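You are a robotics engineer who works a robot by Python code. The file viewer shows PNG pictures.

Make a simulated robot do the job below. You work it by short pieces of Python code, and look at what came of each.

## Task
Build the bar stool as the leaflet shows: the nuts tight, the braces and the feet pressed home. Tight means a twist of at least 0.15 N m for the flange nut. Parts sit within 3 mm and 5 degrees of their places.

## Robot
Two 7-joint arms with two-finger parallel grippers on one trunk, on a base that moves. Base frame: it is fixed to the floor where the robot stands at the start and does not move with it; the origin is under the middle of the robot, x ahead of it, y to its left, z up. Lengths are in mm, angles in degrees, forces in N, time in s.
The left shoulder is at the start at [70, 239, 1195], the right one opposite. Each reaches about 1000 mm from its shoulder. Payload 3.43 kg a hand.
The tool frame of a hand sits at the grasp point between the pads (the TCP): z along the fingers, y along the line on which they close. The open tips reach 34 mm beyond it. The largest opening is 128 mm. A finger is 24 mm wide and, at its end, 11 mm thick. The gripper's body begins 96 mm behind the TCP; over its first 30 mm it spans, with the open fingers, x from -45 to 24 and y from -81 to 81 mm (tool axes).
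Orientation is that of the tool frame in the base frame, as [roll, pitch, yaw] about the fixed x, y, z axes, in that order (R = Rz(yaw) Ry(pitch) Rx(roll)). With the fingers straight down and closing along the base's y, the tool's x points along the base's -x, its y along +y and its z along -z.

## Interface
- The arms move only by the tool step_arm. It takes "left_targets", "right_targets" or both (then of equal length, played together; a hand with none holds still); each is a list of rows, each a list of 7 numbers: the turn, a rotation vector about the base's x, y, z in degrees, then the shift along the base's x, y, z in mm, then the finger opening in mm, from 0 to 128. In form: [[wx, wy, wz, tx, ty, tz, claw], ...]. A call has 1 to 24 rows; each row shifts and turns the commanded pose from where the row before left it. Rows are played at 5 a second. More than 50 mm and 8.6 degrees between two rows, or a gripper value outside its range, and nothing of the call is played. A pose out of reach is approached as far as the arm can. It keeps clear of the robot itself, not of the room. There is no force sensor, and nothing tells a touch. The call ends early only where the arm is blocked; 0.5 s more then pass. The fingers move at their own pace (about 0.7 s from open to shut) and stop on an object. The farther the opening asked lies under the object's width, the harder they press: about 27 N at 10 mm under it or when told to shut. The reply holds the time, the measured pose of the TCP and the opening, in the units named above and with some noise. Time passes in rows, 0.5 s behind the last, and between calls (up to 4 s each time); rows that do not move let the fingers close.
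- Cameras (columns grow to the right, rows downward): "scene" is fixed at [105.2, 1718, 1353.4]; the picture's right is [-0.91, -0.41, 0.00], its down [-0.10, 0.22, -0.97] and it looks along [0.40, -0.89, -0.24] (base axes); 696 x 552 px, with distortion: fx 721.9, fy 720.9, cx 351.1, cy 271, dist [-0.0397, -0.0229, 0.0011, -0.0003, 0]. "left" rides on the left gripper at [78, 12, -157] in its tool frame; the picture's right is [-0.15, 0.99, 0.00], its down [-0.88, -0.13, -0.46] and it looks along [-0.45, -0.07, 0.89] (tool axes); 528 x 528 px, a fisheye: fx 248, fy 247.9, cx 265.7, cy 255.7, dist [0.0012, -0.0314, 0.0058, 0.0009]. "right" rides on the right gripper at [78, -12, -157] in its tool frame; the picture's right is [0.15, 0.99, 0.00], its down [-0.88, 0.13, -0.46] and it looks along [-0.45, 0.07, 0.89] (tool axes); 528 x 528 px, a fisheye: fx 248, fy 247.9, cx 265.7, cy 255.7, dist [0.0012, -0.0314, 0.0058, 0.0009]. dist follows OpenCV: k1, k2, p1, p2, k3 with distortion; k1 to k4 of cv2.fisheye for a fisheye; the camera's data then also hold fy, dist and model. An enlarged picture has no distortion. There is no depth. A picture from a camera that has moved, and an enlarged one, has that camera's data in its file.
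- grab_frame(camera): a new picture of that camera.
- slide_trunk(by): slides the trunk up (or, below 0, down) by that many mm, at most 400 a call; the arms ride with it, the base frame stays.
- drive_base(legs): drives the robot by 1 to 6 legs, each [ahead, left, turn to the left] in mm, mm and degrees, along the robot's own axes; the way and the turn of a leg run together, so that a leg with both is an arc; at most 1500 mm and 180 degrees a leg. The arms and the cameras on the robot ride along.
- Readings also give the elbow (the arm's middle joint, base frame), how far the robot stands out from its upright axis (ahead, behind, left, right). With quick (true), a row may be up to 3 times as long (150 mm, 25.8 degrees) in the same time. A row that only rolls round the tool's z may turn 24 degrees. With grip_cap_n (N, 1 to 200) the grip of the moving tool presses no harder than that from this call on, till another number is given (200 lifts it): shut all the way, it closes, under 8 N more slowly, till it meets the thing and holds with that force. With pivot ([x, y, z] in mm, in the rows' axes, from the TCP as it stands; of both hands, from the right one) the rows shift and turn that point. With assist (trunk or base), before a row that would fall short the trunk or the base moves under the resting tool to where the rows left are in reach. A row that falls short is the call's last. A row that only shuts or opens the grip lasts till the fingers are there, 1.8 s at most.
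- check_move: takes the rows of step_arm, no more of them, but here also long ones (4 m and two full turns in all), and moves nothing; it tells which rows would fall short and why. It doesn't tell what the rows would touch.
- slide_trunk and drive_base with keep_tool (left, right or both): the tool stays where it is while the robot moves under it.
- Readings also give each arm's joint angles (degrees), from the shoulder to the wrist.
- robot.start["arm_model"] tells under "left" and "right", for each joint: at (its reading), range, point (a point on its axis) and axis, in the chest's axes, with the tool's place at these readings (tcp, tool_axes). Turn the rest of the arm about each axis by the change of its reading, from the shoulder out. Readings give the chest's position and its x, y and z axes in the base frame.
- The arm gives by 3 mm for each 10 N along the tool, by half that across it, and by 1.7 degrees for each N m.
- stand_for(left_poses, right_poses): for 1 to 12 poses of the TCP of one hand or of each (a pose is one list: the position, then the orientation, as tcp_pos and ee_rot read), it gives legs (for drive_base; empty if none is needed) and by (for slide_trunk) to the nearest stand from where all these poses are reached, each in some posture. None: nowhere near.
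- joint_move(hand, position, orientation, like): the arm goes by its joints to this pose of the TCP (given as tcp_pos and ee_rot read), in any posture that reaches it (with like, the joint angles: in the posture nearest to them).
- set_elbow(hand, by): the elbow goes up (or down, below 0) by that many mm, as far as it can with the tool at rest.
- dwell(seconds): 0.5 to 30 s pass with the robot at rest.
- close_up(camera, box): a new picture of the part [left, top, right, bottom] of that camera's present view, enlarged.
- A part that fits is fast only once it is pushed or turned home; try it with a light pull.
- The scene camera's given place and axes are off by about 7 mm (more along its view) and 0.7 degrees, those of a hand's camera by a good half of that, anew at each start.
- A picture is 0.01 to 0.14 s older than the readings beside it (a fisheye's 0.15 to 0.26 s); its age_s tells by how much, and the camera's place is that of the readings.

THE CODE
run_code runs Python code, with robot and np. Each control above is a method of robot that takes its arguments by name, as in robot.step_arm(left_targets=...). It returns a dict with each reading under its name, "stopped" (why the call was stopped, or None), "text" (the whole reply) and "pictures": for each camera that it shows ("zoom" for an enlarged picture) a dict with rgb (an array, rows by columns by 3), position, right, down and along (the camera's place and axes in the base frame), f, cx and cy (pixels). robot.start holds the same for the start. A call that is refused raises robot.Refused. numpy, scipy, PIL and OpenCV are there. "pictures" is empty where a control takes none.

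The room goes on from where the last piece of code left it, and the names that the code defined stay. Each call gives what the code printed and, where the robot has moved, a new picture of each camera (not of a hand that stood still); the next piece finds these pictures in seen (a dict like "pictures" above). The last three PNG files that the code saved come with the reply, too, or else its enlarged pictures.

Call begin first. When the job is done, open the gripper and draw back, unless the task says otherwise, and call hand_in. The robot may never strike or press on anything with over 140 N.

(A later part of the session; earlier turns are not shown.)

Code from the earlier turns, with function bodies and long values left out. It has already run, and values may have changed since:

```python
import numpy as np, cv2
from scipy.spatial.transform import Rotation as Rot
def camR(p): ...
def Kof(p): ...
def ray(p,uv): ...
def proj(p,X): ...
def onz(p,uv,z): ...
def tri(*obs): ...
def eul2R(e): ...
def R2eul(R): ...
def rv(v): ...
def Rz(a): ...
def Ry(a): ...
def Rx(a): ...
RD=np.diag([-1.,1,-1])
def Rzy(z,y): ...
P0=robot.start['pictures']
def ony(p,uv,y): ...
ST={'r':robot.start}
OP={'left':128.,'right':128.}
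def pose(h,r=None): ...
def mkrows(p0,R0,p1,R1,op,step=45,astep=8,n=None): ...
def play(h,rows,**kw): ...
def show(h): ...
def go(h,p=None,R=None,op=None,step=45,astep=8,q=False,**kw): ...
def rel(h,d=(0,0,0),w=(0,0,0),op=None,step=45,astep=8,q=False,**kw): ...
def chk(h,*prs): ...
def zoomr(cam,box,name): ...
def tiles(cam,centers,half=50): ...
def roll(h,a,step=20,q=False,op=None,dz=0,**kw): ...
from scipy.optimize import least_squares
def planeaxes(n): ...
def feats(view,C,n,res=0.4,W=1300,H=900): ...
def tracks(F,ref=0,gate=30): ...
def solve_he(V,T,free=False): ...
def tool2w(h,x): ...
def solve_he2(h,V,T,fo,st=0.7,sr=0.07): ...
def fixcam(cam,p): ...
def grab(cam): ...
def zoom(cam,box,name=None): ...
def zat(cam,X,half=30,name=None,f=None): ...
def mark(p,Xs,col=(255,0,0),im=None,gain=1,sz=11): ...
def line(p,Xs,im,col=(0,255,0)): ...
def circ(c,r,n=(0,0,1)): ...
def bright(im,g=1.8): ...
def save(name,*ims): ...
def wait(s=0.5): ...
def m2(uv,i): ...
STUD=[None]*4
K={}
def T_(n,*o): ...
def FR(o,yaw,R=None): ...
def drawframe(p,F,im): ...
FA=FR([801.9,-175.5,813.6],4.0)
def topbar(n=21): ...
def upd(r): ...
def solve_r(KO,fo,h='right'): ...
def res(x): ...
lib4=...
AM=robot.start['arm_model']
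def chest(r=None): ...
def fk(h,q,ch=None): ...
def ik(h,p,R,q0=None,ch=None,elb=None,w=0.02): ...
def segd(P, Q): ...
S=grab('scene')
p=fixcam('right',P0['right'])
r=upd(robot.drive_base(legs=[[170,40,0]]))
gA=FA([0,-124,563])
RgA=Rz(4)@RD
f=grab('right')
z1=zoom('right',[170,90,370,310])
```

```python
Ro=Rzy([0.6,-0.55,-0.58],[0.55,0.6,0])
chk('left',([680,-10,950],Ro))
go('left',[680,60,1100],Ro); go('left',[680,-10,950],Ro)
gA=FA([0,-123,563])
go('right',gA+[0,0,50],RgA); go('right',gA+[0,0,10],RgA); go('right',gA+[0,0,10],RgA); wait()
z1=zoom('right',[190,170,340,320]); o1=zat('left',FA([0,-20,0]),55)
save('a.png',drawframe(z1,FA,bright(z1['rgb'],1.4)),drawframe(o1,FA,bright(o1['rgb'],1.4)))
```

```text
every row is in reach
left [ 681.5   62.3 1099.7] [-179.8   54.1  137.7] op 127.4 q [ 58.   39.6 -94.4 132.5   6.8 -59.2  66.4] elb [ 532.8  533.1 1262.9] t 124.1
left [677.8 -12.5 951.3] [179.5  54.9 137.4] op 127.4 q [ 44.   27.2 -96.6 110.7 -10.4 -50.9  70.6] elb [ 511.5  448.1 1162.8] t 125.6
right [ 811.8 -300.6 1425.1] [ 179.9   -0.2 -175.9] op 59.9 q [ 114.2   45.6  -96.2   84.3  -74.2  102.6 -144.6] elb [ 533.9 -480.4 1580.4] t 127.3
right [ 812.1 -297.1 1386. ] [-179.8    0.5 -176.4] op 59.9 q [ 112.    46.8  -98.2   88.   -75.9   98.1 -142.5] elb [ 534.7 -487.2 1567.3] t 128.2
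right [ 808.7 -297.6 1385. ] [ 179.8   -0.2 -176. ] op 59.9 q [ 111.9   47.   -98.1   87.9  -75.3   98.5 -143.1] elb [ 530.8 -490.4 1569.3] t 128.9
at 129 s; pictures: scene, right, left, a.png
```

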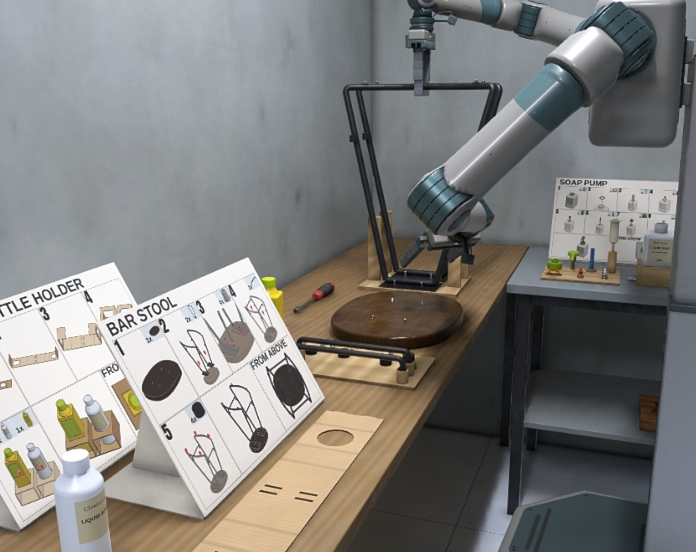

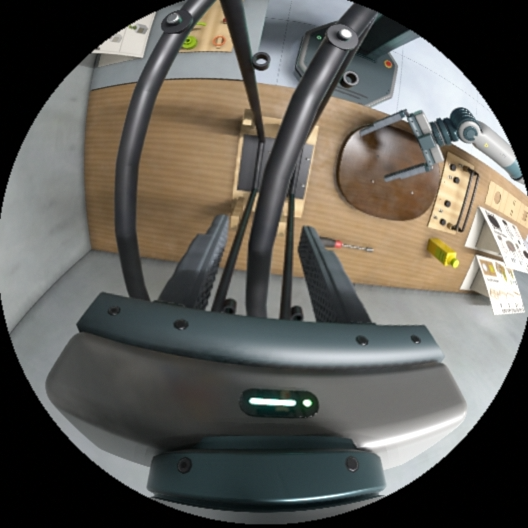

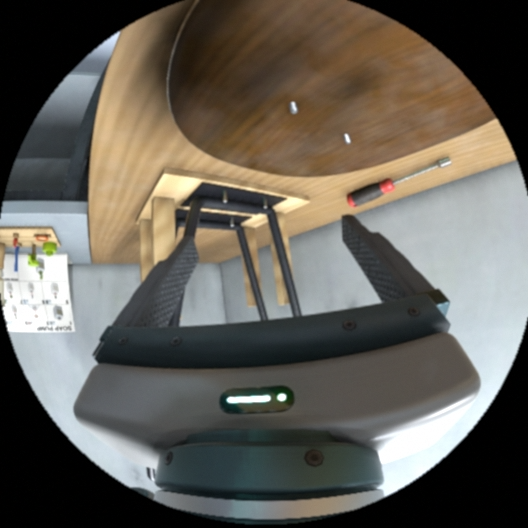

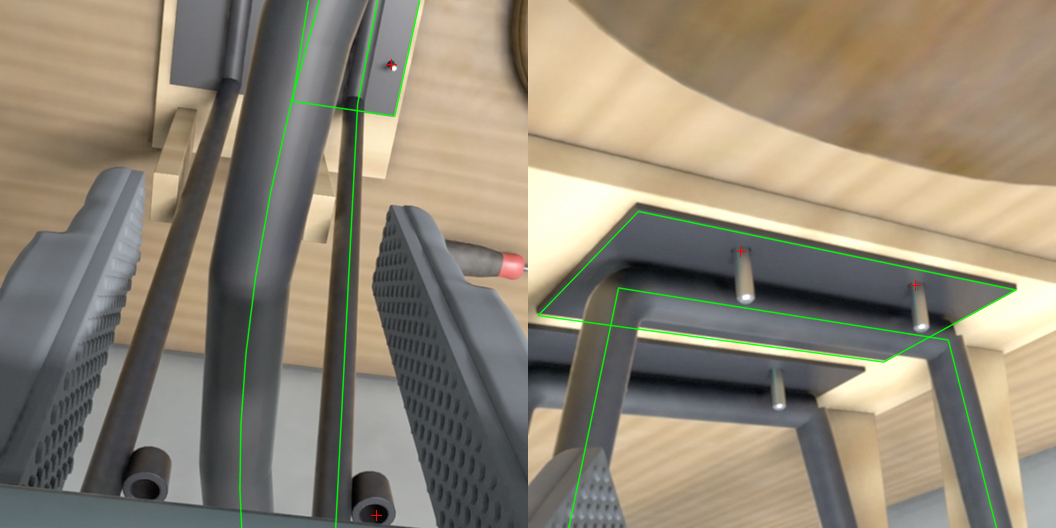

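```python
rel('right',[1.5,-1.5,0]); rel('right',op=0); wait(); show('right')
def avg(h,n=4):
    P=[];E=[]
    for i in range(n):
        wait(0.5); P.append(pose(h)[0]); E.append(R2eul(pose(h)[1]@RD))
    return np.mean(P,0),np.mean(E,0)
print(avg('right',1))
for i in range(4):
    rel('right',[0,0,2.5]); 
wait(); o2=zat('left',FA([0,-20,0]),55); save('a.png',drawframe(o2,FA,bright(o2['rgb'],1.4)))
```

```text
right [ 810.5 -298.8 1385.4] [ 179.8   -0.3 -176. ] op 59.9 q [ 111.9   46.9  -98.    87.4  -75.3   98.6 -143.4] elb [ 532.5 -490.1 1569.5] t 130.0
right [ 809.7 -298.8 1386.7] [ 179.7   -0.3 -176.1] op 19.0 q [ 111.9   46.9  -98.    87.4  -75.3   98.6 -143.5] elb [ 533.3 -488.3 1564.3] t 130.6
right [ 809.7 -298.3 1386.8] [ 179.8   -0.3 -176.1] op 19.0 q [ 111.9   46.9  -98.    87.4  -75.3   98.7 -143.4] elb [ 530.7 -491.6 1568.5] t 131.1
(array([ 809.7, -298.3, 1386.8]), array([0.2, 0.3, 3.9]))
right [ 810.1 -299.3 1385.5] [ 179.8   -0.3 -176. ] op 19.0 q [ 111.9   46.8  -98.    87.3  -75.3   98.7 -143.6] elb [ 534.4 -491.1 1566.2] t 132.1
right [ 810.  -298.3 1386.2] [ 180.    -0.4 -175.7] op 19.0 q [ 111.9   46.8  -98.    87.4  -75.3   98.8 -143.5] elb [ 534.4 -491.1 1566.2] t 132.5
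right [ 810.9 -298.8 1388.3] [ 179.8   -0.4 -176. ] op 19.0 q [ 112.1   46.8  -97.8   87.4  -75.1   99.1 -143.3] elb [ 530.5 -486.8 1569.4] t 133.1
right [ 810.4 -298.9 1391.9] [ 179.8   -0.4 -176. ] op 19.0 q [ 112.3   46.7  -97.7   87.1  -75.    99.3 -143.4] elb [ 530.6 -492.1 1568.6] t 133.6
at 134 s; pictures: scene, right, a.png
```

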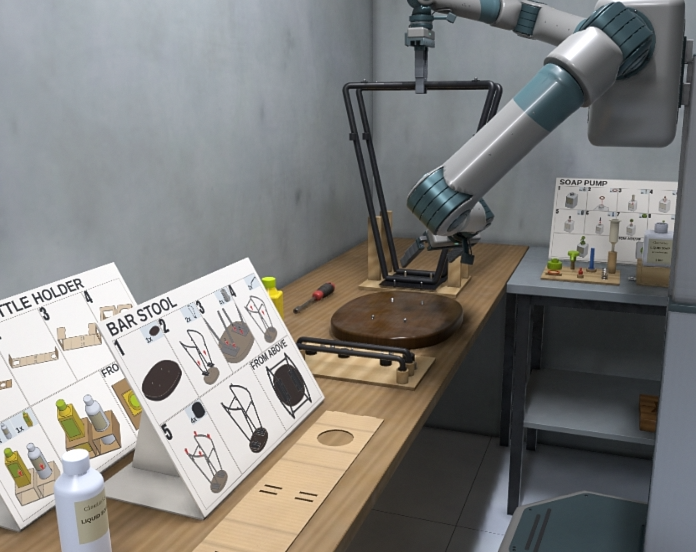

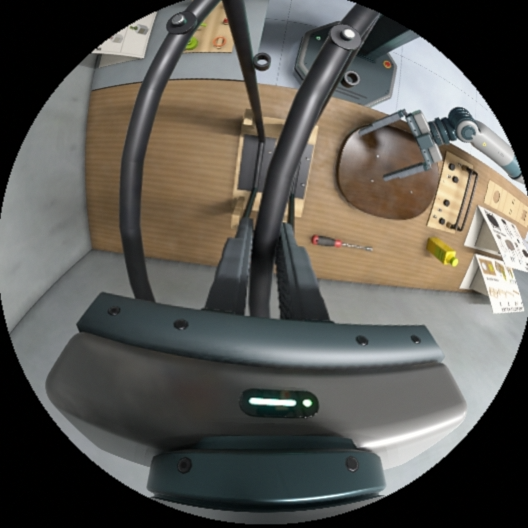

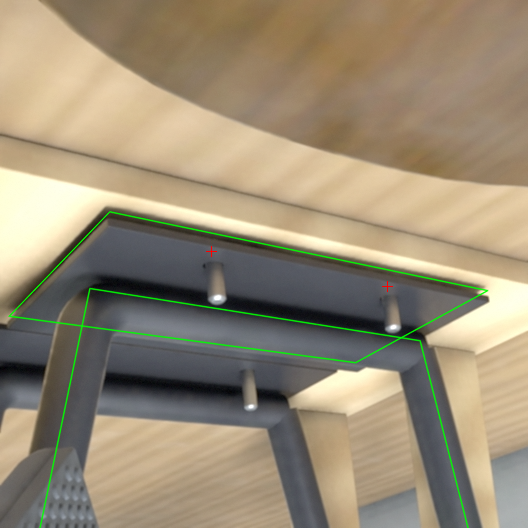

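```python
ux=np.array([np.cos(np.radians(4)),np.sin(np.radians(4)),0])
_,R0=pose('right'); cum=0; ims=[]
for a in [1,1,1,1,1,1,-2,-2,-2,-2,-2,2,2]:
    cum+=a; rel('right',w=ux*a,pivot=[0,0,-10],q=True); p,R=pose('right'); m1=Rot.from_matrix(R@R0.T).as_rotvec(degrees=True)@ux
    wait(1); p,R=pose('right'); m=Rot.from_matrix(R@R0.T).as_rotvec(degrees=True)@ux
    print(cum,round(m1,2),round(m,2),'lag',round(cum-m,2),p)
    if cum in (6,-4) : ims.append(bright(zat('left',K['rackpinA1']-[0,0,12],22)['rgb']))
save('a.png',*ims)
```

```text
1 0.5 0.5 lag 0.5 [ 809.7 -298.4 1392.9]
2 1.5 1.7 lag 0.3 [ 809.5 -298.8 1392.9]
3 2.5 2.7 lag 0.3 [ 809.3 -298.9 1391.7]
4 3.6 3.8 lag 0.2 [ 810.1 -299.9 1391.6]
5 4.8 4.9 lag 0.1 [ 810.2 -300.4 1391.9]
6 5.5 5.9 lag 0.1 [ 810.2 -299.3 1391.7]
4 3.9 3.8 lag 0.2 [ 810.  -299.3 1392.1]
2 2.1 1.9 lag 0.1 [ 809.8 -299.2 1392.9]
0 0.0 -0.0 lag 0.0 [ 808.7 -298.2 1391.8]
-2 -2.1 -2.1 lag 0.1 [ 808.7 -297.8 1392. ]
-4 -3.9 -3.9 lag -0.1 [ 810.1 -297.4 1391.8]
-2 -2.5 -2.5 lag 0.5 [ 809.  -296.8 1391.8]
0 -0.7 -0.5 lag 0.5 [ 808.8 -296.6 1392.1]
at 155 s; pictures: scene, a.png
```

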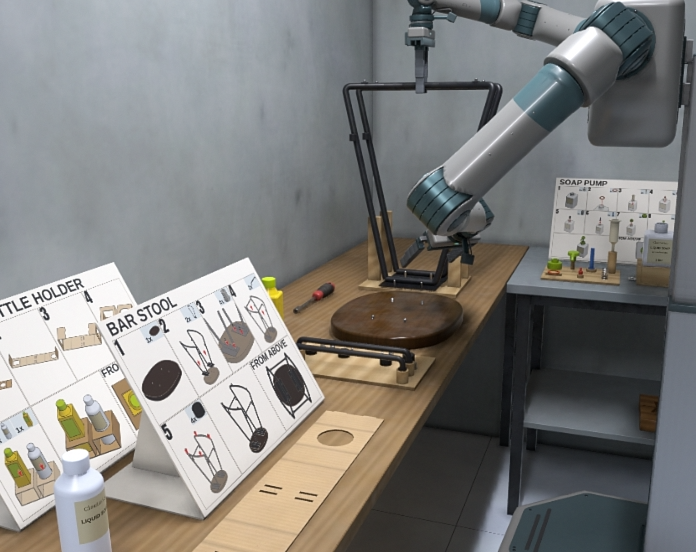

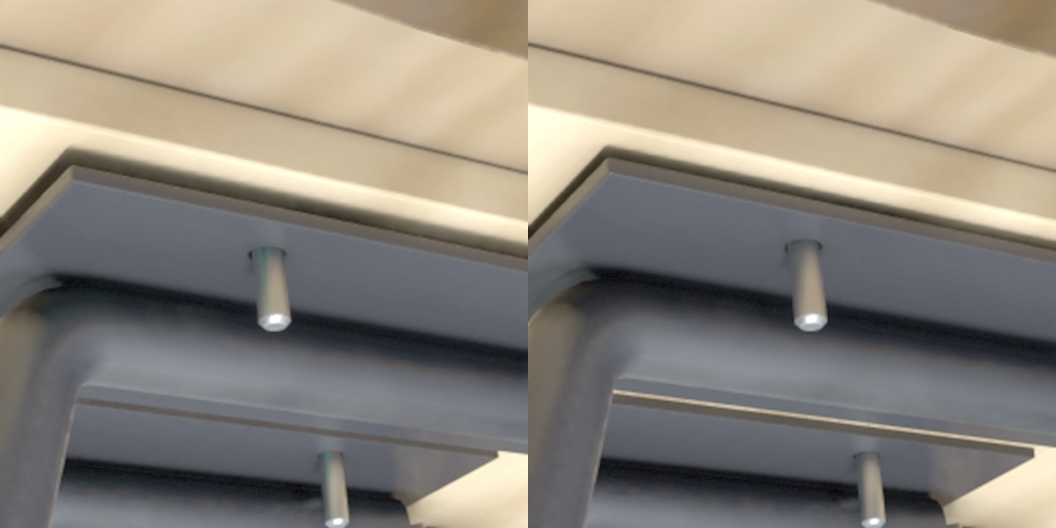

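```python
z=zat('left',K['rackpinA1']-[0,0,12],14); d=np.linalg.norm(z['position']-K['rackpinA1']); print(z['f'],d,d/z['f'], (K['rackpinA1']-z['position'])@z['along']/z['f'])
z2=zat('right',K['rackpinA1']-[0,0,12],12); print((K['rackpinA1']-z2['position'])@z2['along']/z2['f'])
save('a.png',bright(z['rgb']),bright(z2['rgb'],1.3))
```

```text
1969.7 387.5448746845404 0.19675324906561426 0.18963476842461358
0.33869524606659906
at 155 s; pictures: a.png
```

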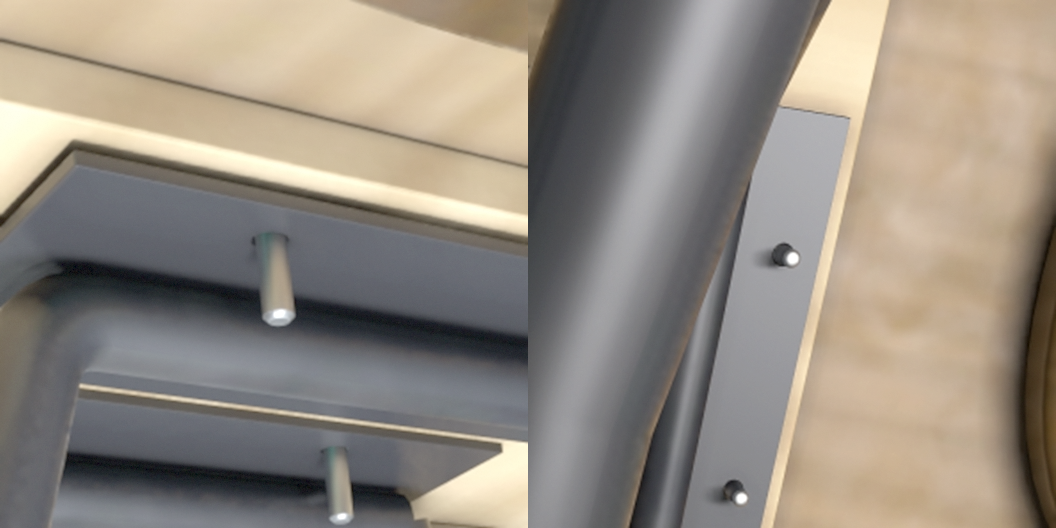

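```python
def shift(a,b,box=None):
    A=a['rgb'][...,1].astype(np.float32);B=b['rgb'][...,1].astype(np.float32)
    l,t,r_,b_=box; T=A[t:b_,l:r_]; m=cv2.matchTemplate(B,T,cv2.TM_CCOEFF_NORMED); _,mx,_,(x,y)=cv2.minMaxLoc(m)
    def sp(a,b,c): return 0.5*(a-c)/(a-2*b+c)
    dx=sp(m[y,x-1],m[y,x],m[y,x+1]) if 0<x<m.shape[1]-1 else 0; dy=sp(m[y-1,x],m[y,x],m[y+1,x]) if 0<y<m.shape[0]-1 else 0
    return np.array([x+dx-l,y+dy-t,mx])
rel('right',[0,0,5]); wait(1)
za=zat('left',K['rackpinA1']-[0,0,12],22); ra=zoom('right',[310,5,370,65])
for i in range(3):
    wait(5); zb_=zat('left',K['rackpinA1']-[0,0,12],22); rb=zoom('right',[310,5,370,65]); print(shift(za,zb_,(30,150,130,220)),shift(za,zb_,(255,305,300,340)),shift(ra,rb,(200,200,340,340)),pose('right')[0])
save('a.png',bright(za['rgb']),bright(zb_['rgb']),rb)
```

```text
right [ 809.7 -297.2 1397.5] [-179.8   -0.1 -176.1] op 19.0 q [ 112.2   46.6  -96.7   87.3  -75.4  100.3 -142.9] elb [ 532.  -487.8 1570.7] t 155.9
[0.11 0.17 1.  ] [-0.04  0.14  1.  ] [-0.05  0.05  1.  ] [ 809.8 -297.4 1397.5]
[0.01 0.08 1.  ] [-0.08  0.09  1.  ] [-0.1   0.07  0.99] [ 809.8 -297.4 1397.6]
[0.07 0.13 1.  ] [-0.06  0.11  1.  ] [-0.14  0.08  1.  ] [ 809.8 -297.4 1397.6]
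at 172 s; pictures: scene, right, a.png
```

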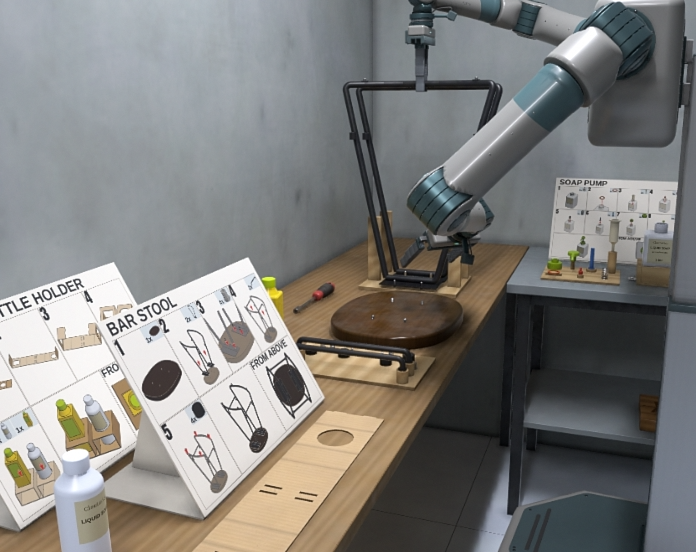

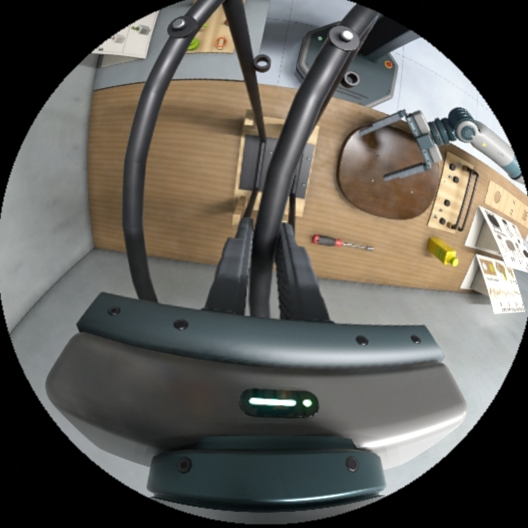

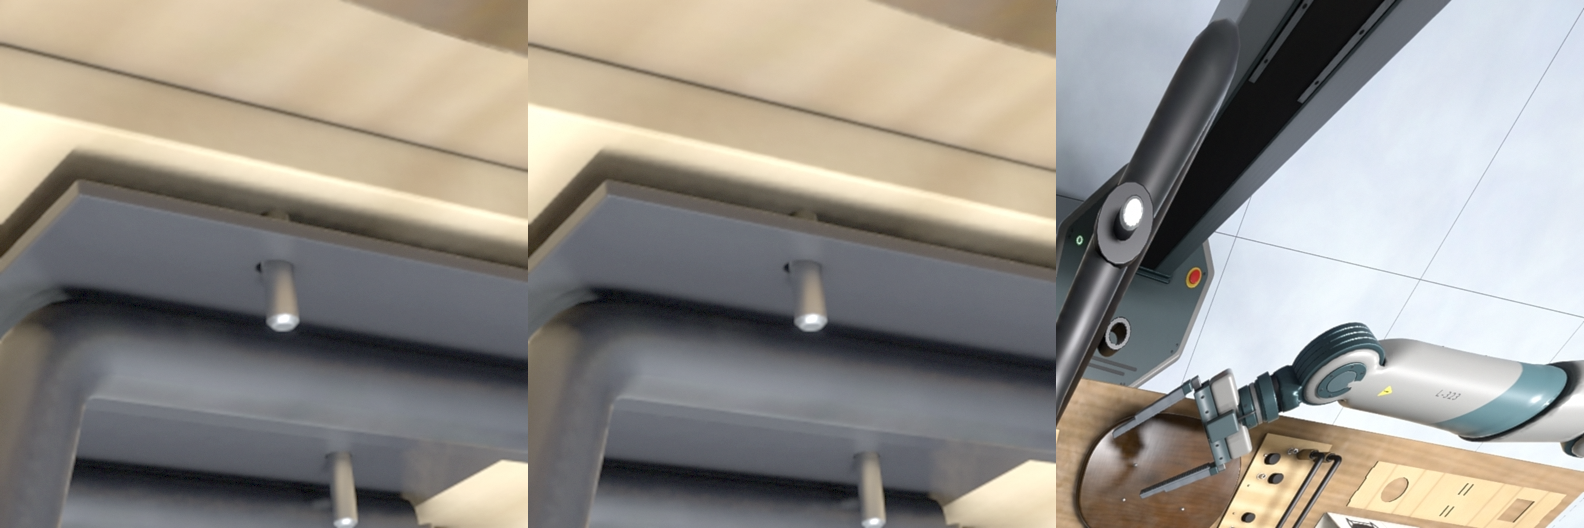

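```python
rel('right',[0,0,-8],step=4); rel('right',[0,0,-6],step=3); rel('right',op=45); wait()
go('right',gA+[0,0,-3],RgA); rel('right',op=0); wait(); show('right')
Ro2=Rzy([0.85,-0.3,-0.45],[0.3,0.85,0])
chk('left',([600,60,950],Ro2))
go('left',[600,60,950],Ro2)
pts=fk('left',ST['r']['left_joint angles'])[0]; print(pts)
```

```text
right [ 809.6 -297.4 1390.2] [-179.8   -0.1 -176.1] op 19.0 q [ 111.6   46.7  -96.8   87.7  -75.8   99.7 -142.8] elb [ 534.4 -489.  1562.5] t 172.6
right [ 809.3 -297.9 1389. ] [-179.9   -0.1 -176.1] op 19.0 q [ 111.9   46.6  -97.7   87.4  -75.6   99.1 -143.2] elb [ 533.9 -489.2 1569.6] t 173.6
right [ 810. -297. 1388.] [-179.9   -0.1 -176.1] op 44.9 q [ 111.8   46.8  -97.7   87.8  -75.6   98.9 -143. ] elb [ 531.3 -488.4 1566.5] t 174.5
right [ 810.7 -299.4 1372.6] [ 179.8    0.1 -176. ] op 44.9 q [ 110.5   47.5  -97.8   88.7  -76.5   97.4 -142.9] elb [ 532.6 -493.6 1557.8] t 176.0
right [ 809.3 -299.6 1373.5] [ 179.6    0.1 -175.9] op 19.2 q [ 110.4   47.5  -97.7   88.6  -76.5   97.4 -143. ] elb [ 533.5 -494.6 1557.1] t 176.5
right [ 809.3 -299.2 1373.6] [ 179.7    0.1 -175.9] op 19.3 q [ 110.4   47.5  -97.7   88.7  -76.5   97.4 -143. ] elb [ 533.5 -494.6 1557.1] t 177.0
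every row is in reach
left [601.5  59.9 950.6] [-179.9   63.3  160.8] op 127.4 q [ 23.2  30.1 -91.4 118.7 -40.2 -72.4  83.1] elb [ 387.8  465.3 1098.8] t 178.4
[[ 237.1   200.8  1453.53]
 [ 237.17  277.   1453.78]
 [ 280.98  341.75 1351.77]
 [ 388.91  464.5  1098.26]
 [ 400.35  357.71 1064.53]
 [ 398.01  129.03 1056.85]
 [ 444.43  112.66 1032.31]]
at 178 s; pictures: scene, right, left
```

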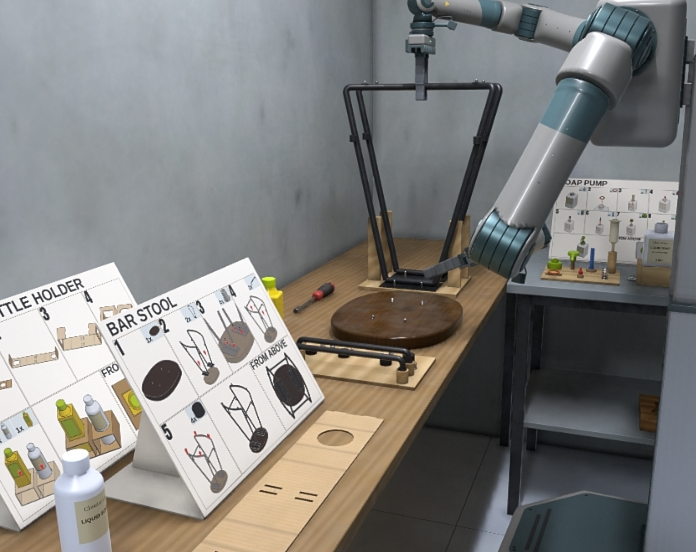

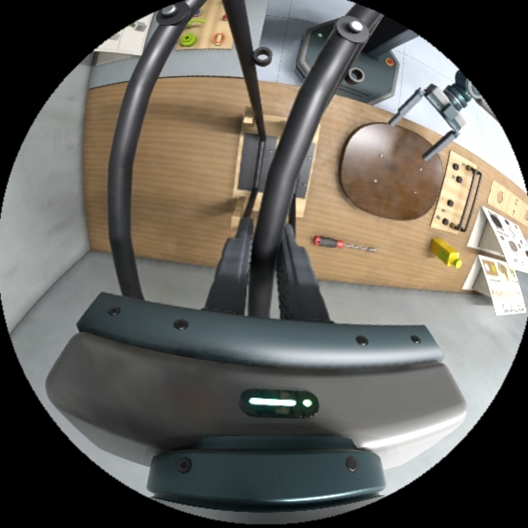

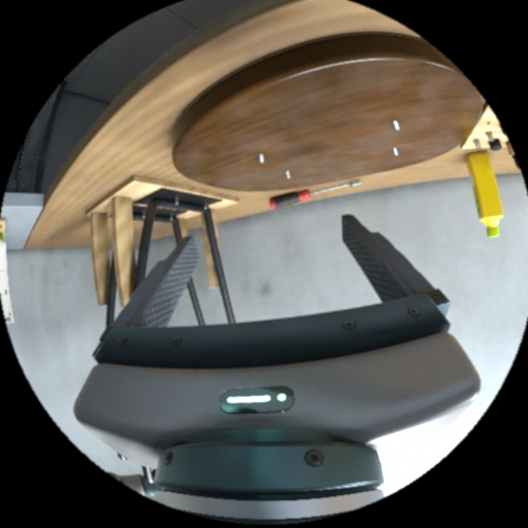

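```python
def arc(h,w,piv,n,d=(0,0,0),q=False,op=None):
    p0,R0=pose(h); rows=[]; w=np.array(w,float); prev=p0; op=OP[h] if op is None else op
    for i in range(1,n+1):
        s=i/n; p=piv+rv(w*s)@(p0-piv)+np.array(d)*s; rows.append(list(w/n)+list(p-prev)+[op]); prev=p
    r=play(h,rows)
    if not q: show(h)
    return r
p,R=pose('right'); GA=(R.T@(FA([0,0,0])-p),R.T@Rz(4))
def heldF(h,G):
    p,R=pose(h); return FR(p+R@G[0],0,R@G[1])
rel('right',[0,0,14],step=3.5)
piv=FA([0,0,8])
arc('right',-ux*6.5,piv,10); wait()
o=zat('left',FA([0,-20,10]),40); im1=drawframe(o,heldF('right',GA),bright(o['rgb']))
arc('right',-ux*6.5,piv,10); wait()
o=zat('left',FA([0,-20,10]),40); im2=drawframe(o,heldF('right',GA),bright(o['rgb']))
z=zat('right',FA([0,0,10]),25)
save('a.png',im1,im2,drawframe(z,heldF('right',GA),bright(z['rgb'],1.3)))
```

```text
right [ 811.  -299.  1385.7] [ 179.9    0.  -175.9] op 19.3 q [ 111.3   47.   -97.2   87.6  -75.9   98.9 -143.3] elb [ 533.8 -490.5 1564. ] t 179.9
right [ 804.7 -232.8 1396.3] [-173.8   -0.1 -175.9] op 19.2 q [ 112.7   39.5  -97.8   90.8  -76.9  101.1 -133.7] elb [ 564.3 -445.2 1584.7] t 183.2
right [ 800.5 -168.2 1400. ] [-167.3    0.  -175.7] op 19.2 q [ 114.3   30.5  -99.8   91.   -76.8  102.8 -126.1] elb [ 590.3 -390.5 1609. ] t 186.2
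at 187 s; pictures: scene, right, a.png
```

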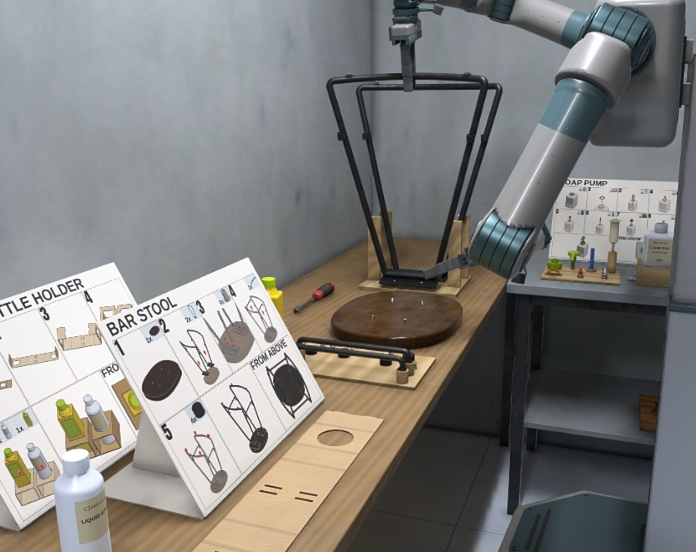

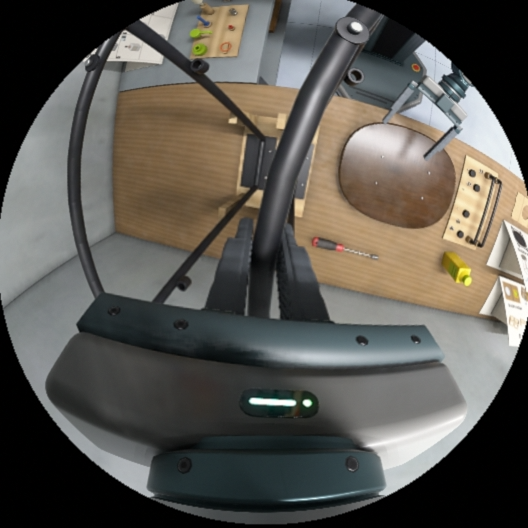

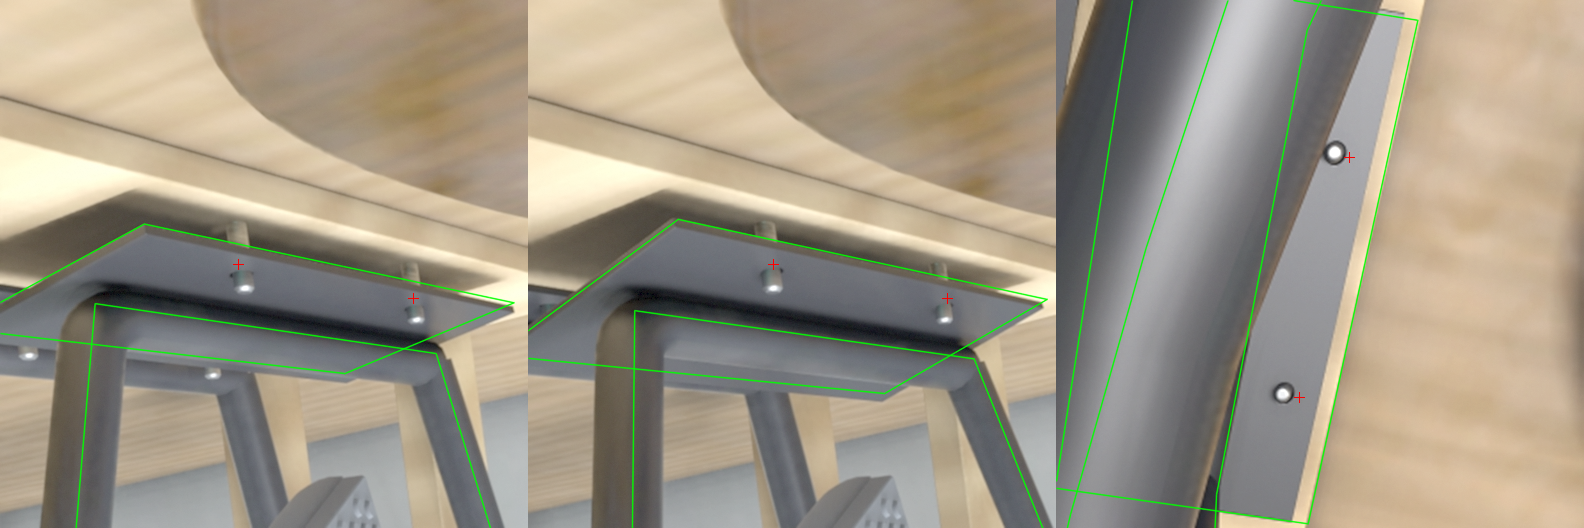

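```python
rel('right',[0,0,15],step=3); wait(1); rel('right',[0,0,15],step=5); wait(1.5)
o=zat('left',FA([0,-20,30]),45); z=zat('right',FA([0,0,40]),25)
save('a.png',drawframe(o,heldF('right',GA),bright(o['rgb'])),drawframe(z,heldF('right',GA),bright(z['rgb'],1.3)))
```

```text
right [ 799.1 -168.6 1416.2] [-167.1   -0.3 -175.8] op 19.2 q [ 117.7   29.6 -102.9   89.9  -74.   101.8 -127.3] elb [ 581.8 -384.1 1626.9] t 188.5
right [ 800.4 -169.3 1430.7] [-167.1    0.  -175.8] op 19.2 q [ 119.1   29.2 -103.2   88.6  -73.1  102.5 -128.2] elb [ 580.1 -381.2 1633.2] t 190.7
at 192 s; pictures: scene, right, a.png
```

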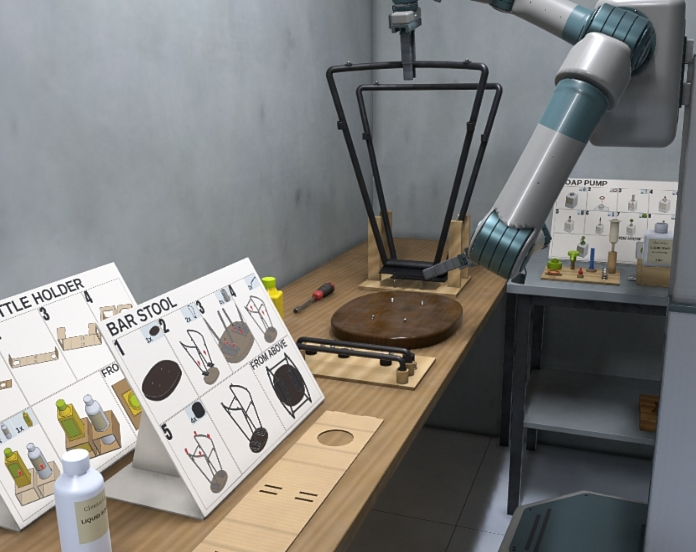

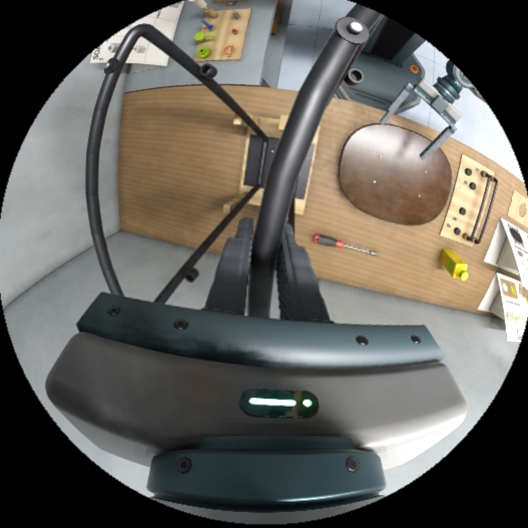

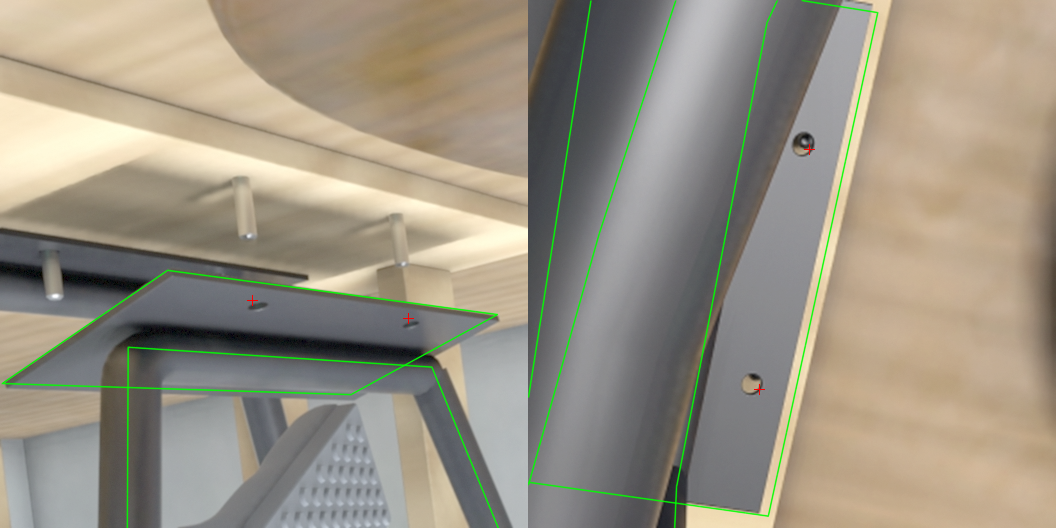

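```python
def smooth(h,d=(0,0,0),w=(0,0,0),n=12,q=False):
    t=np.linspace(0,1,n+1); s=np.diff(3*t**2-2*t**3)
    r=play(h,[list(np.array(w,float)*a)+list(np.array(d,float)*a)+[OP[h]] for a in s])
    if not q: show(h)
    return r
rel('left',[-60,20,0])
smooth('right',[0,0,35],n=6)
p,R=pose('right')
rows=[[0,0,0,-20,220,0,0],[0,0,-90,0,0,0,0],[0,0,-90.25,0,0,0,0],[0,0,0,-60,130,0,0]]
print(robot.check_move(right_targets=rows)['text'])
smooth('right',[-15,220,0],n=20)
smooth('right',w=[0,0,-90],n=22)
```

```text
left [541.6  81.4 950. ] [-179.9   63.4  160.8] op 127.4 q [ 18.2  33.3 -94.9 123.3 -47.7 -75.7  84.1] elb [ 351.1  488.1 1095.1] t 194.1
right [ 799.6 -171.  1465.4] [-166.9    0.1 -175.8] op 19.2 q [ 123.3   28.  -105.5   85.6  -70.   103.3 -131. ] elb [ 568.1 -372.7 1663. ] t 196.6
every row is in reach
right [ 786.1   52.2 1465.9] [-166.9    0.  -175.6] op 19.2 q [ 121.7    3.  -102.3   70.8  -63.7  102.7 -120.6] elb [ 606.2 -190.6 1670.2] t 201.8
right [ 785.3   48.8 1465.1] [-167.2    0.1   94.6] op 19.2 q [ 123.4    3.7 -112.6   62.6  -42.3   98.3  -41.9] elb [ 603.  -196.6 1678.2] t 206.6
at 207 s; pictures: scene, right, left
```

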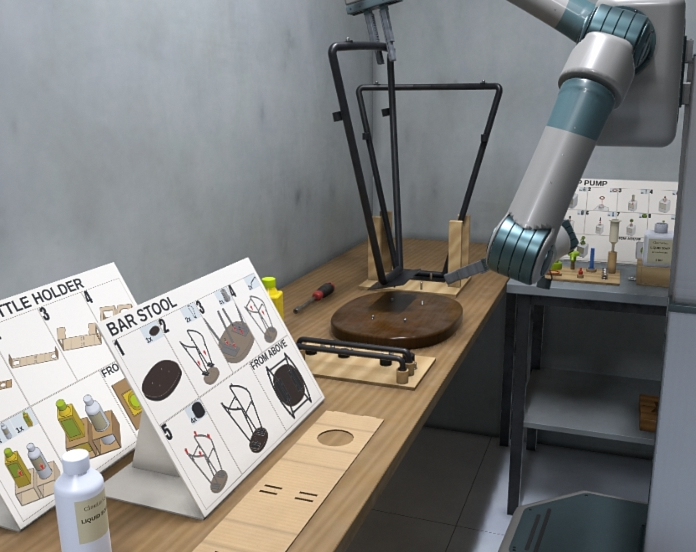

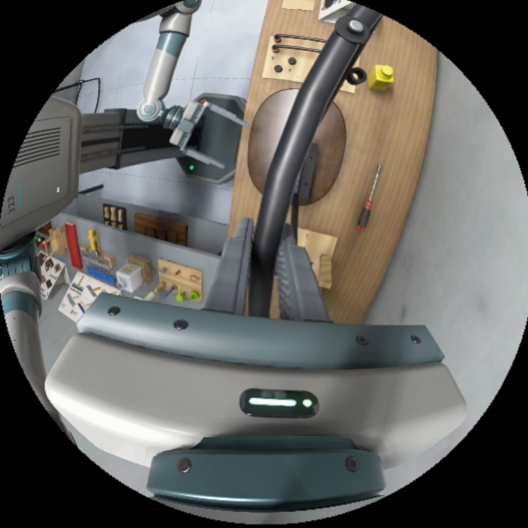

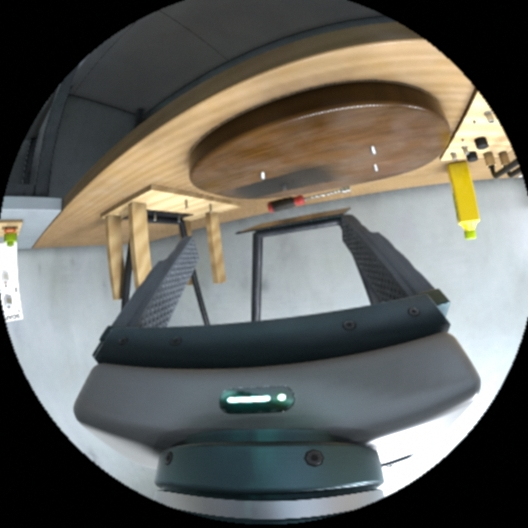

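```python
smooth('right',w=[0,0,-90.6],n=22)
TA=(STUD[0]+STUD[1])/2
F=heldF('right',GA); d=TA-F([0,0,0]); print(d)
smooth('right',[d[0],d[1]+15,0],n=16)
Ro3=Rzy([0.85,0.05,-0.5],[-0.05,0.85,0])
chk('left',([555,140,915],Ro3)); go('left',[555,140,915],Ro3); wait(1)
F=heldF('right',GA); print(F([0,0,0]))
o=zat('left',F([0,0,-20]),60); z=zat('right',F([0,0,0]),25)
save('a.png',mark(o,STUD,(255,255,0),drawframe(o,F,bright(o['rgb']))),mark(z,STUD,(255,255,0),drawframe(z,F,bright(z['rgb'],1.3))))
```

```text
right [ 785.1   48.6 1465.6] [-167.4    0.3    4. ] op 19.2 q [ 134.2   10.3 -124.9   80.2  -32.9   70.3   44.8] elb [ 555.8 -248.2 1738.1] t 212.0
[-62.81 134.27 -51.  ]
right [ 722.7  199.6 1465.6] [-167.3    0.2    3.9] op 19.2 q [ 135.7   -4.2 -119.6   76.8  -29.3   66.7   55.7] elb [ 548.4 -139.1 1745.3] t 216.2
every row is in reach
left [555.8 138.8 915.4] [-179.9   59.7 -176.6] op 127.4 q [ 12.4  29.4 -86.7 117.7 -46.  -89.6  90.9] elb [ 322.6  461.7 1071.8] t 218.0
[721.1  203.34 892.5 ]
at 219 s; pictures: scene, right, left, a.png
```

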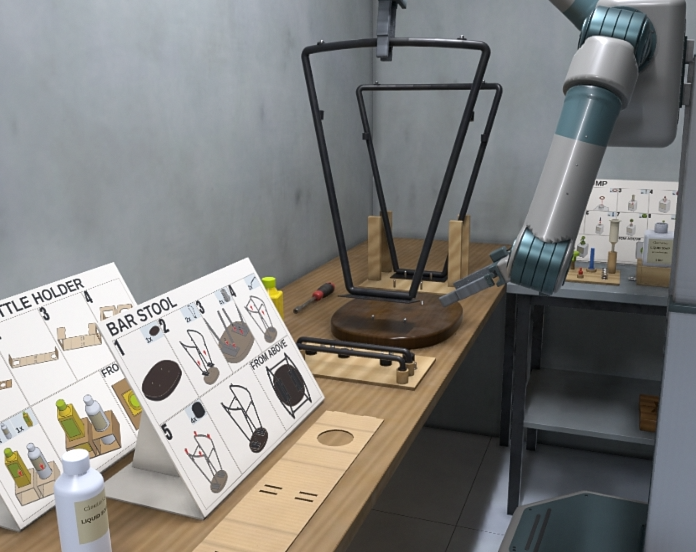

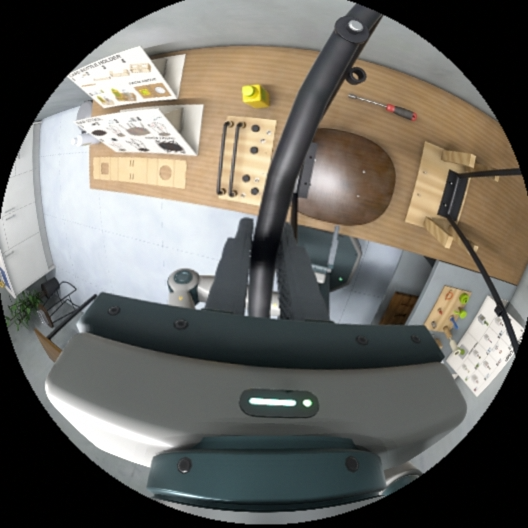

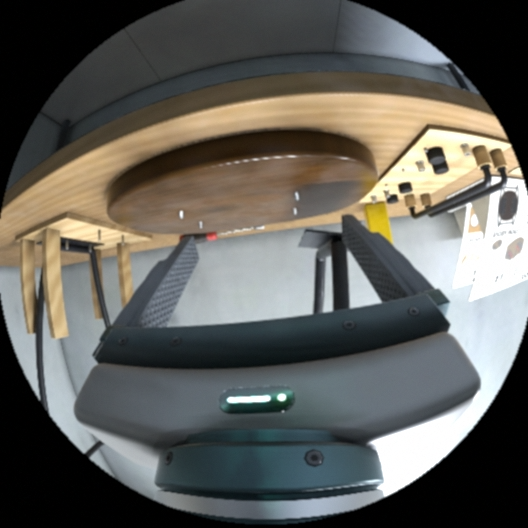

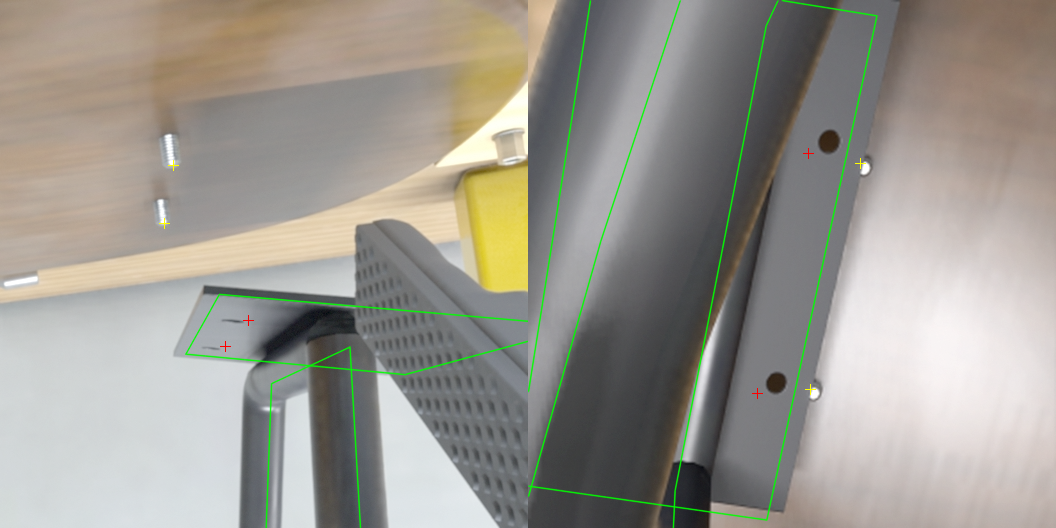

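```python
h1=tri((z,(301,141)),(o,(212,348))); h0=tri((z,(248,383)),(o,(232,321))); s1=tri((z,(337,167)),(o,(163,223))); s0=tri((z,(286,392)),(o,(170,165)))
print(h0,h1,s0,s1)
H0=onz(z,(248,383),893); H1=onz(z,(301,141),893); S0=onz(z,(286,392),841.3); S1=onz(z,(337,167),841.3); print(H0,H1,S0,S1,S0-H0,S1-H1)
dyaw=np.degrees(np.arctan2(*(S1-S0)[[1,0]])-np.arctan2(*(H1-H0)[[1,0]])); print(dyaw)
d=(S0+S1-H0-H1)/2
smooth('right',[d[0],d[1],-36],w=[0,0,dyaw],n=10); wait(1)
def lookA(T,zp,hs=22):
    o=zat('left',T+[-15,0,5],30); z=zat('right',T,hs); return o,z
o,z=lookA(TA,856); save('a.png',bright(o['rgb'],1.3),bright(z['rgb'],1.3))
```

```text
(array([685.81, 195.74, 891.8 ]), array([0.58, 0.58])) (array([765.9 , 201.03, 892.12]), array([0.82, 0.82])) (array([678.19, 181.9 , 841.5 ]), array([0.43, 0.43])) (array([757.99, 187.34, 841.3 ]), array([0.71, 0.71]))
[686.11 195.14 893.  ] [766.07 200.19 893.  ] [678.22 181.47 841.3 ] [758.08 186.63 841.3 ] [ -7.89 -13.67 -51.7 ] [ -7.99 -13.56 -51.7 ]
0.07971745383596388
right [ 714.   184.7 1430.4] [-167.3    0.1    3.8] op 19.2 q [ 135.4   -2.3 -121.5   84.   -30.8   60.6   57. ] elb [ 549.3 -156.5 1742.6] t 221.3
at 222 s; pictures: scene, right, a.png
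```

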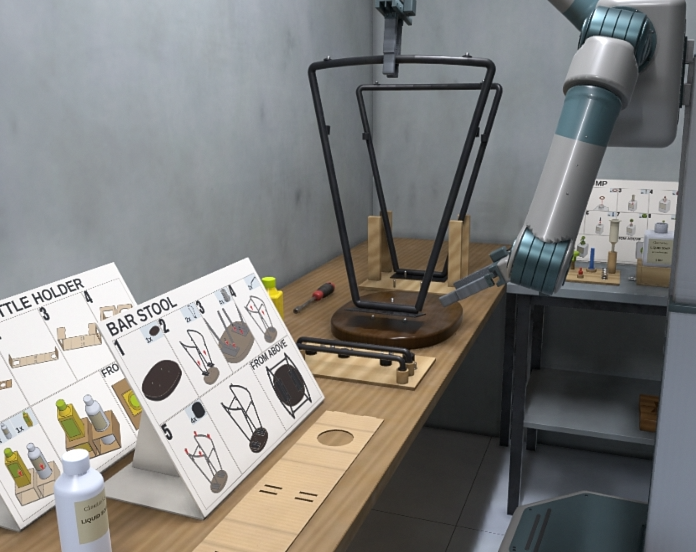

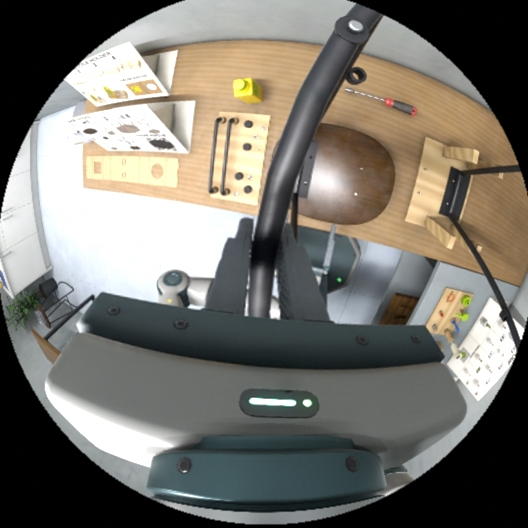

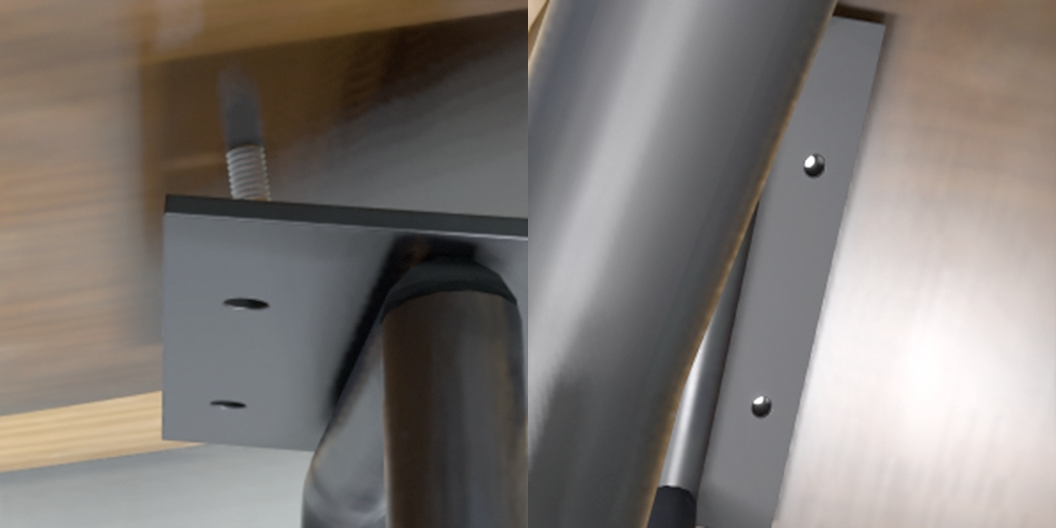

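```python
def crop(p,uv,h=24,k=8,g=1.3):
    u,v=int(round(uv[0])),int(round(uv[1])); im=p['rgb'][v-h:v+h,u-h:u+h]
    return bright(cv2.resize(im,None,fx=k,fy=k,interpolation=cv2.INTER_CUBIC),g)
def unc(uv,c,i=0,h=24,k=8): # crop px -> picture px
    return (int(round(c[0]))-h+(uv[0]-i*2*h*k+0.5)/k-0.5, int(round(c[1]))-h+(uv[1]+0.5)/k-0.5)
cs=[(234,406),(286,165)]
save('a.png',*[crop(z,c) for c in cs])
```

```text
at 222 s; pictures: a.png
```

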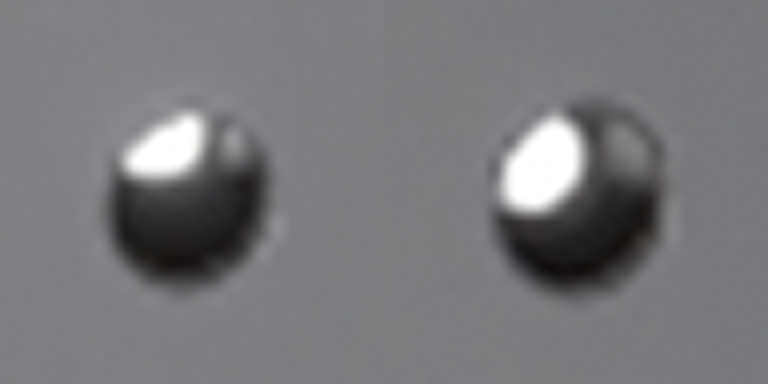

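```python
def offs(z,cs,holes,studs,zh,zs=841.3):
    D=[onz(z,unc(s,c,i),zs)-onz(z,unc(h,c,i),zh) for i,(c,h,s) in enumerate(zip(cs,holes,studs))]; print(D); return np.mean(D,0)
print(tri((z,unc((189,198),cs[0])),(o,(246,303))))
d=offs(z,cs,[(189,198),(580,195)],[(155,128),(533,160)],856.3)
smooth('right',[d[0],d[1],-8],n=4); wait(1)
o,z=lookA(TA,848); save('a.png',bright(o['rgb'],1.3),bright(z['rgb'],1.3))
```

```text
(array([677.63, 180.1 , 856.54]), array([0.07, 0.07]))
[array([  0.2 ,   2.62, -15.  ]), array([  0.16,   2.73, -15.  ])]
right [ 713.3  189.1 1422.4] [-167.1    0.1    3.8] op 19.2 q [ 134.9   -2.8 -121.7   84.2  -31.1   59.7   57.3] elb [ 553.8 -150.9 1743.3] t 223.4
at 224 s; pictures: scene, right, a.png
```

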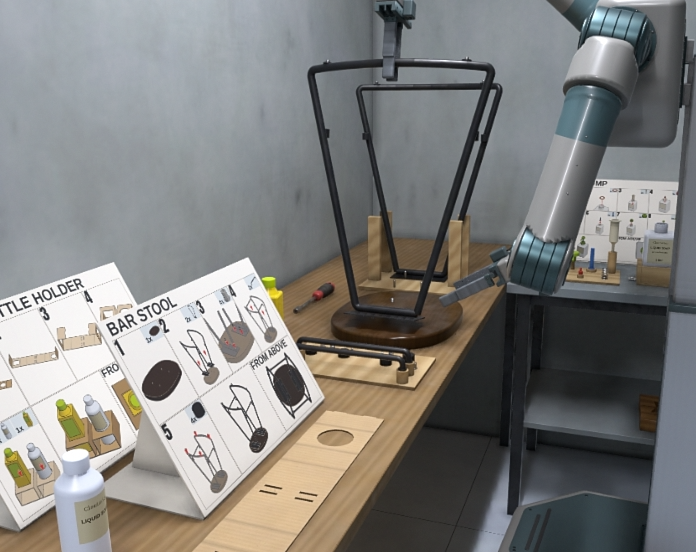

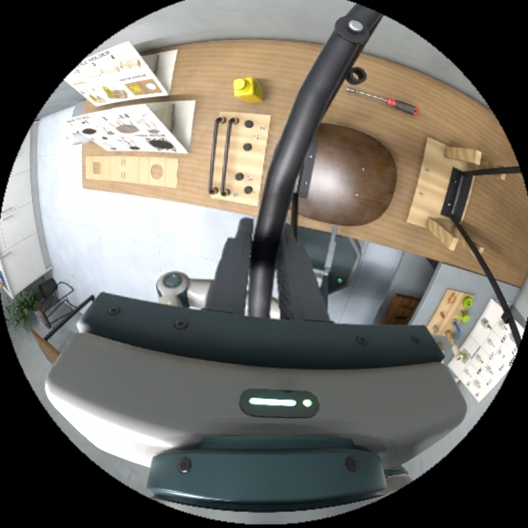

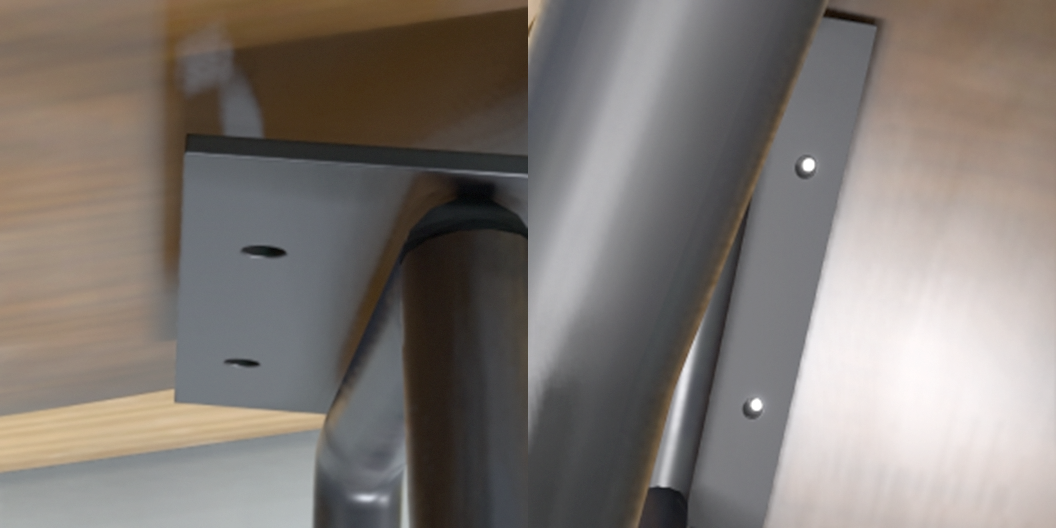

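```python
rel('right',[0.3,-1.0,-3],q=True); rel('right',[0,0,-8],step=4); wait(0.7)
o,z=lookA(TA,848); save('a.png',bright(o['rgb'],1.3),bright(z['rgb'],1.3))
```

```text
right [ 714.3  187.5 1412.4] [-167.2    0.     3.8] op 19.2 q [ 134.4   -2.7 -122.2   85.3  -31.7   58.2   57.7] elb [ 550.6 -150.5 1738.6] t 226.0
at 227 s; pictures: scene, right, a.png
```

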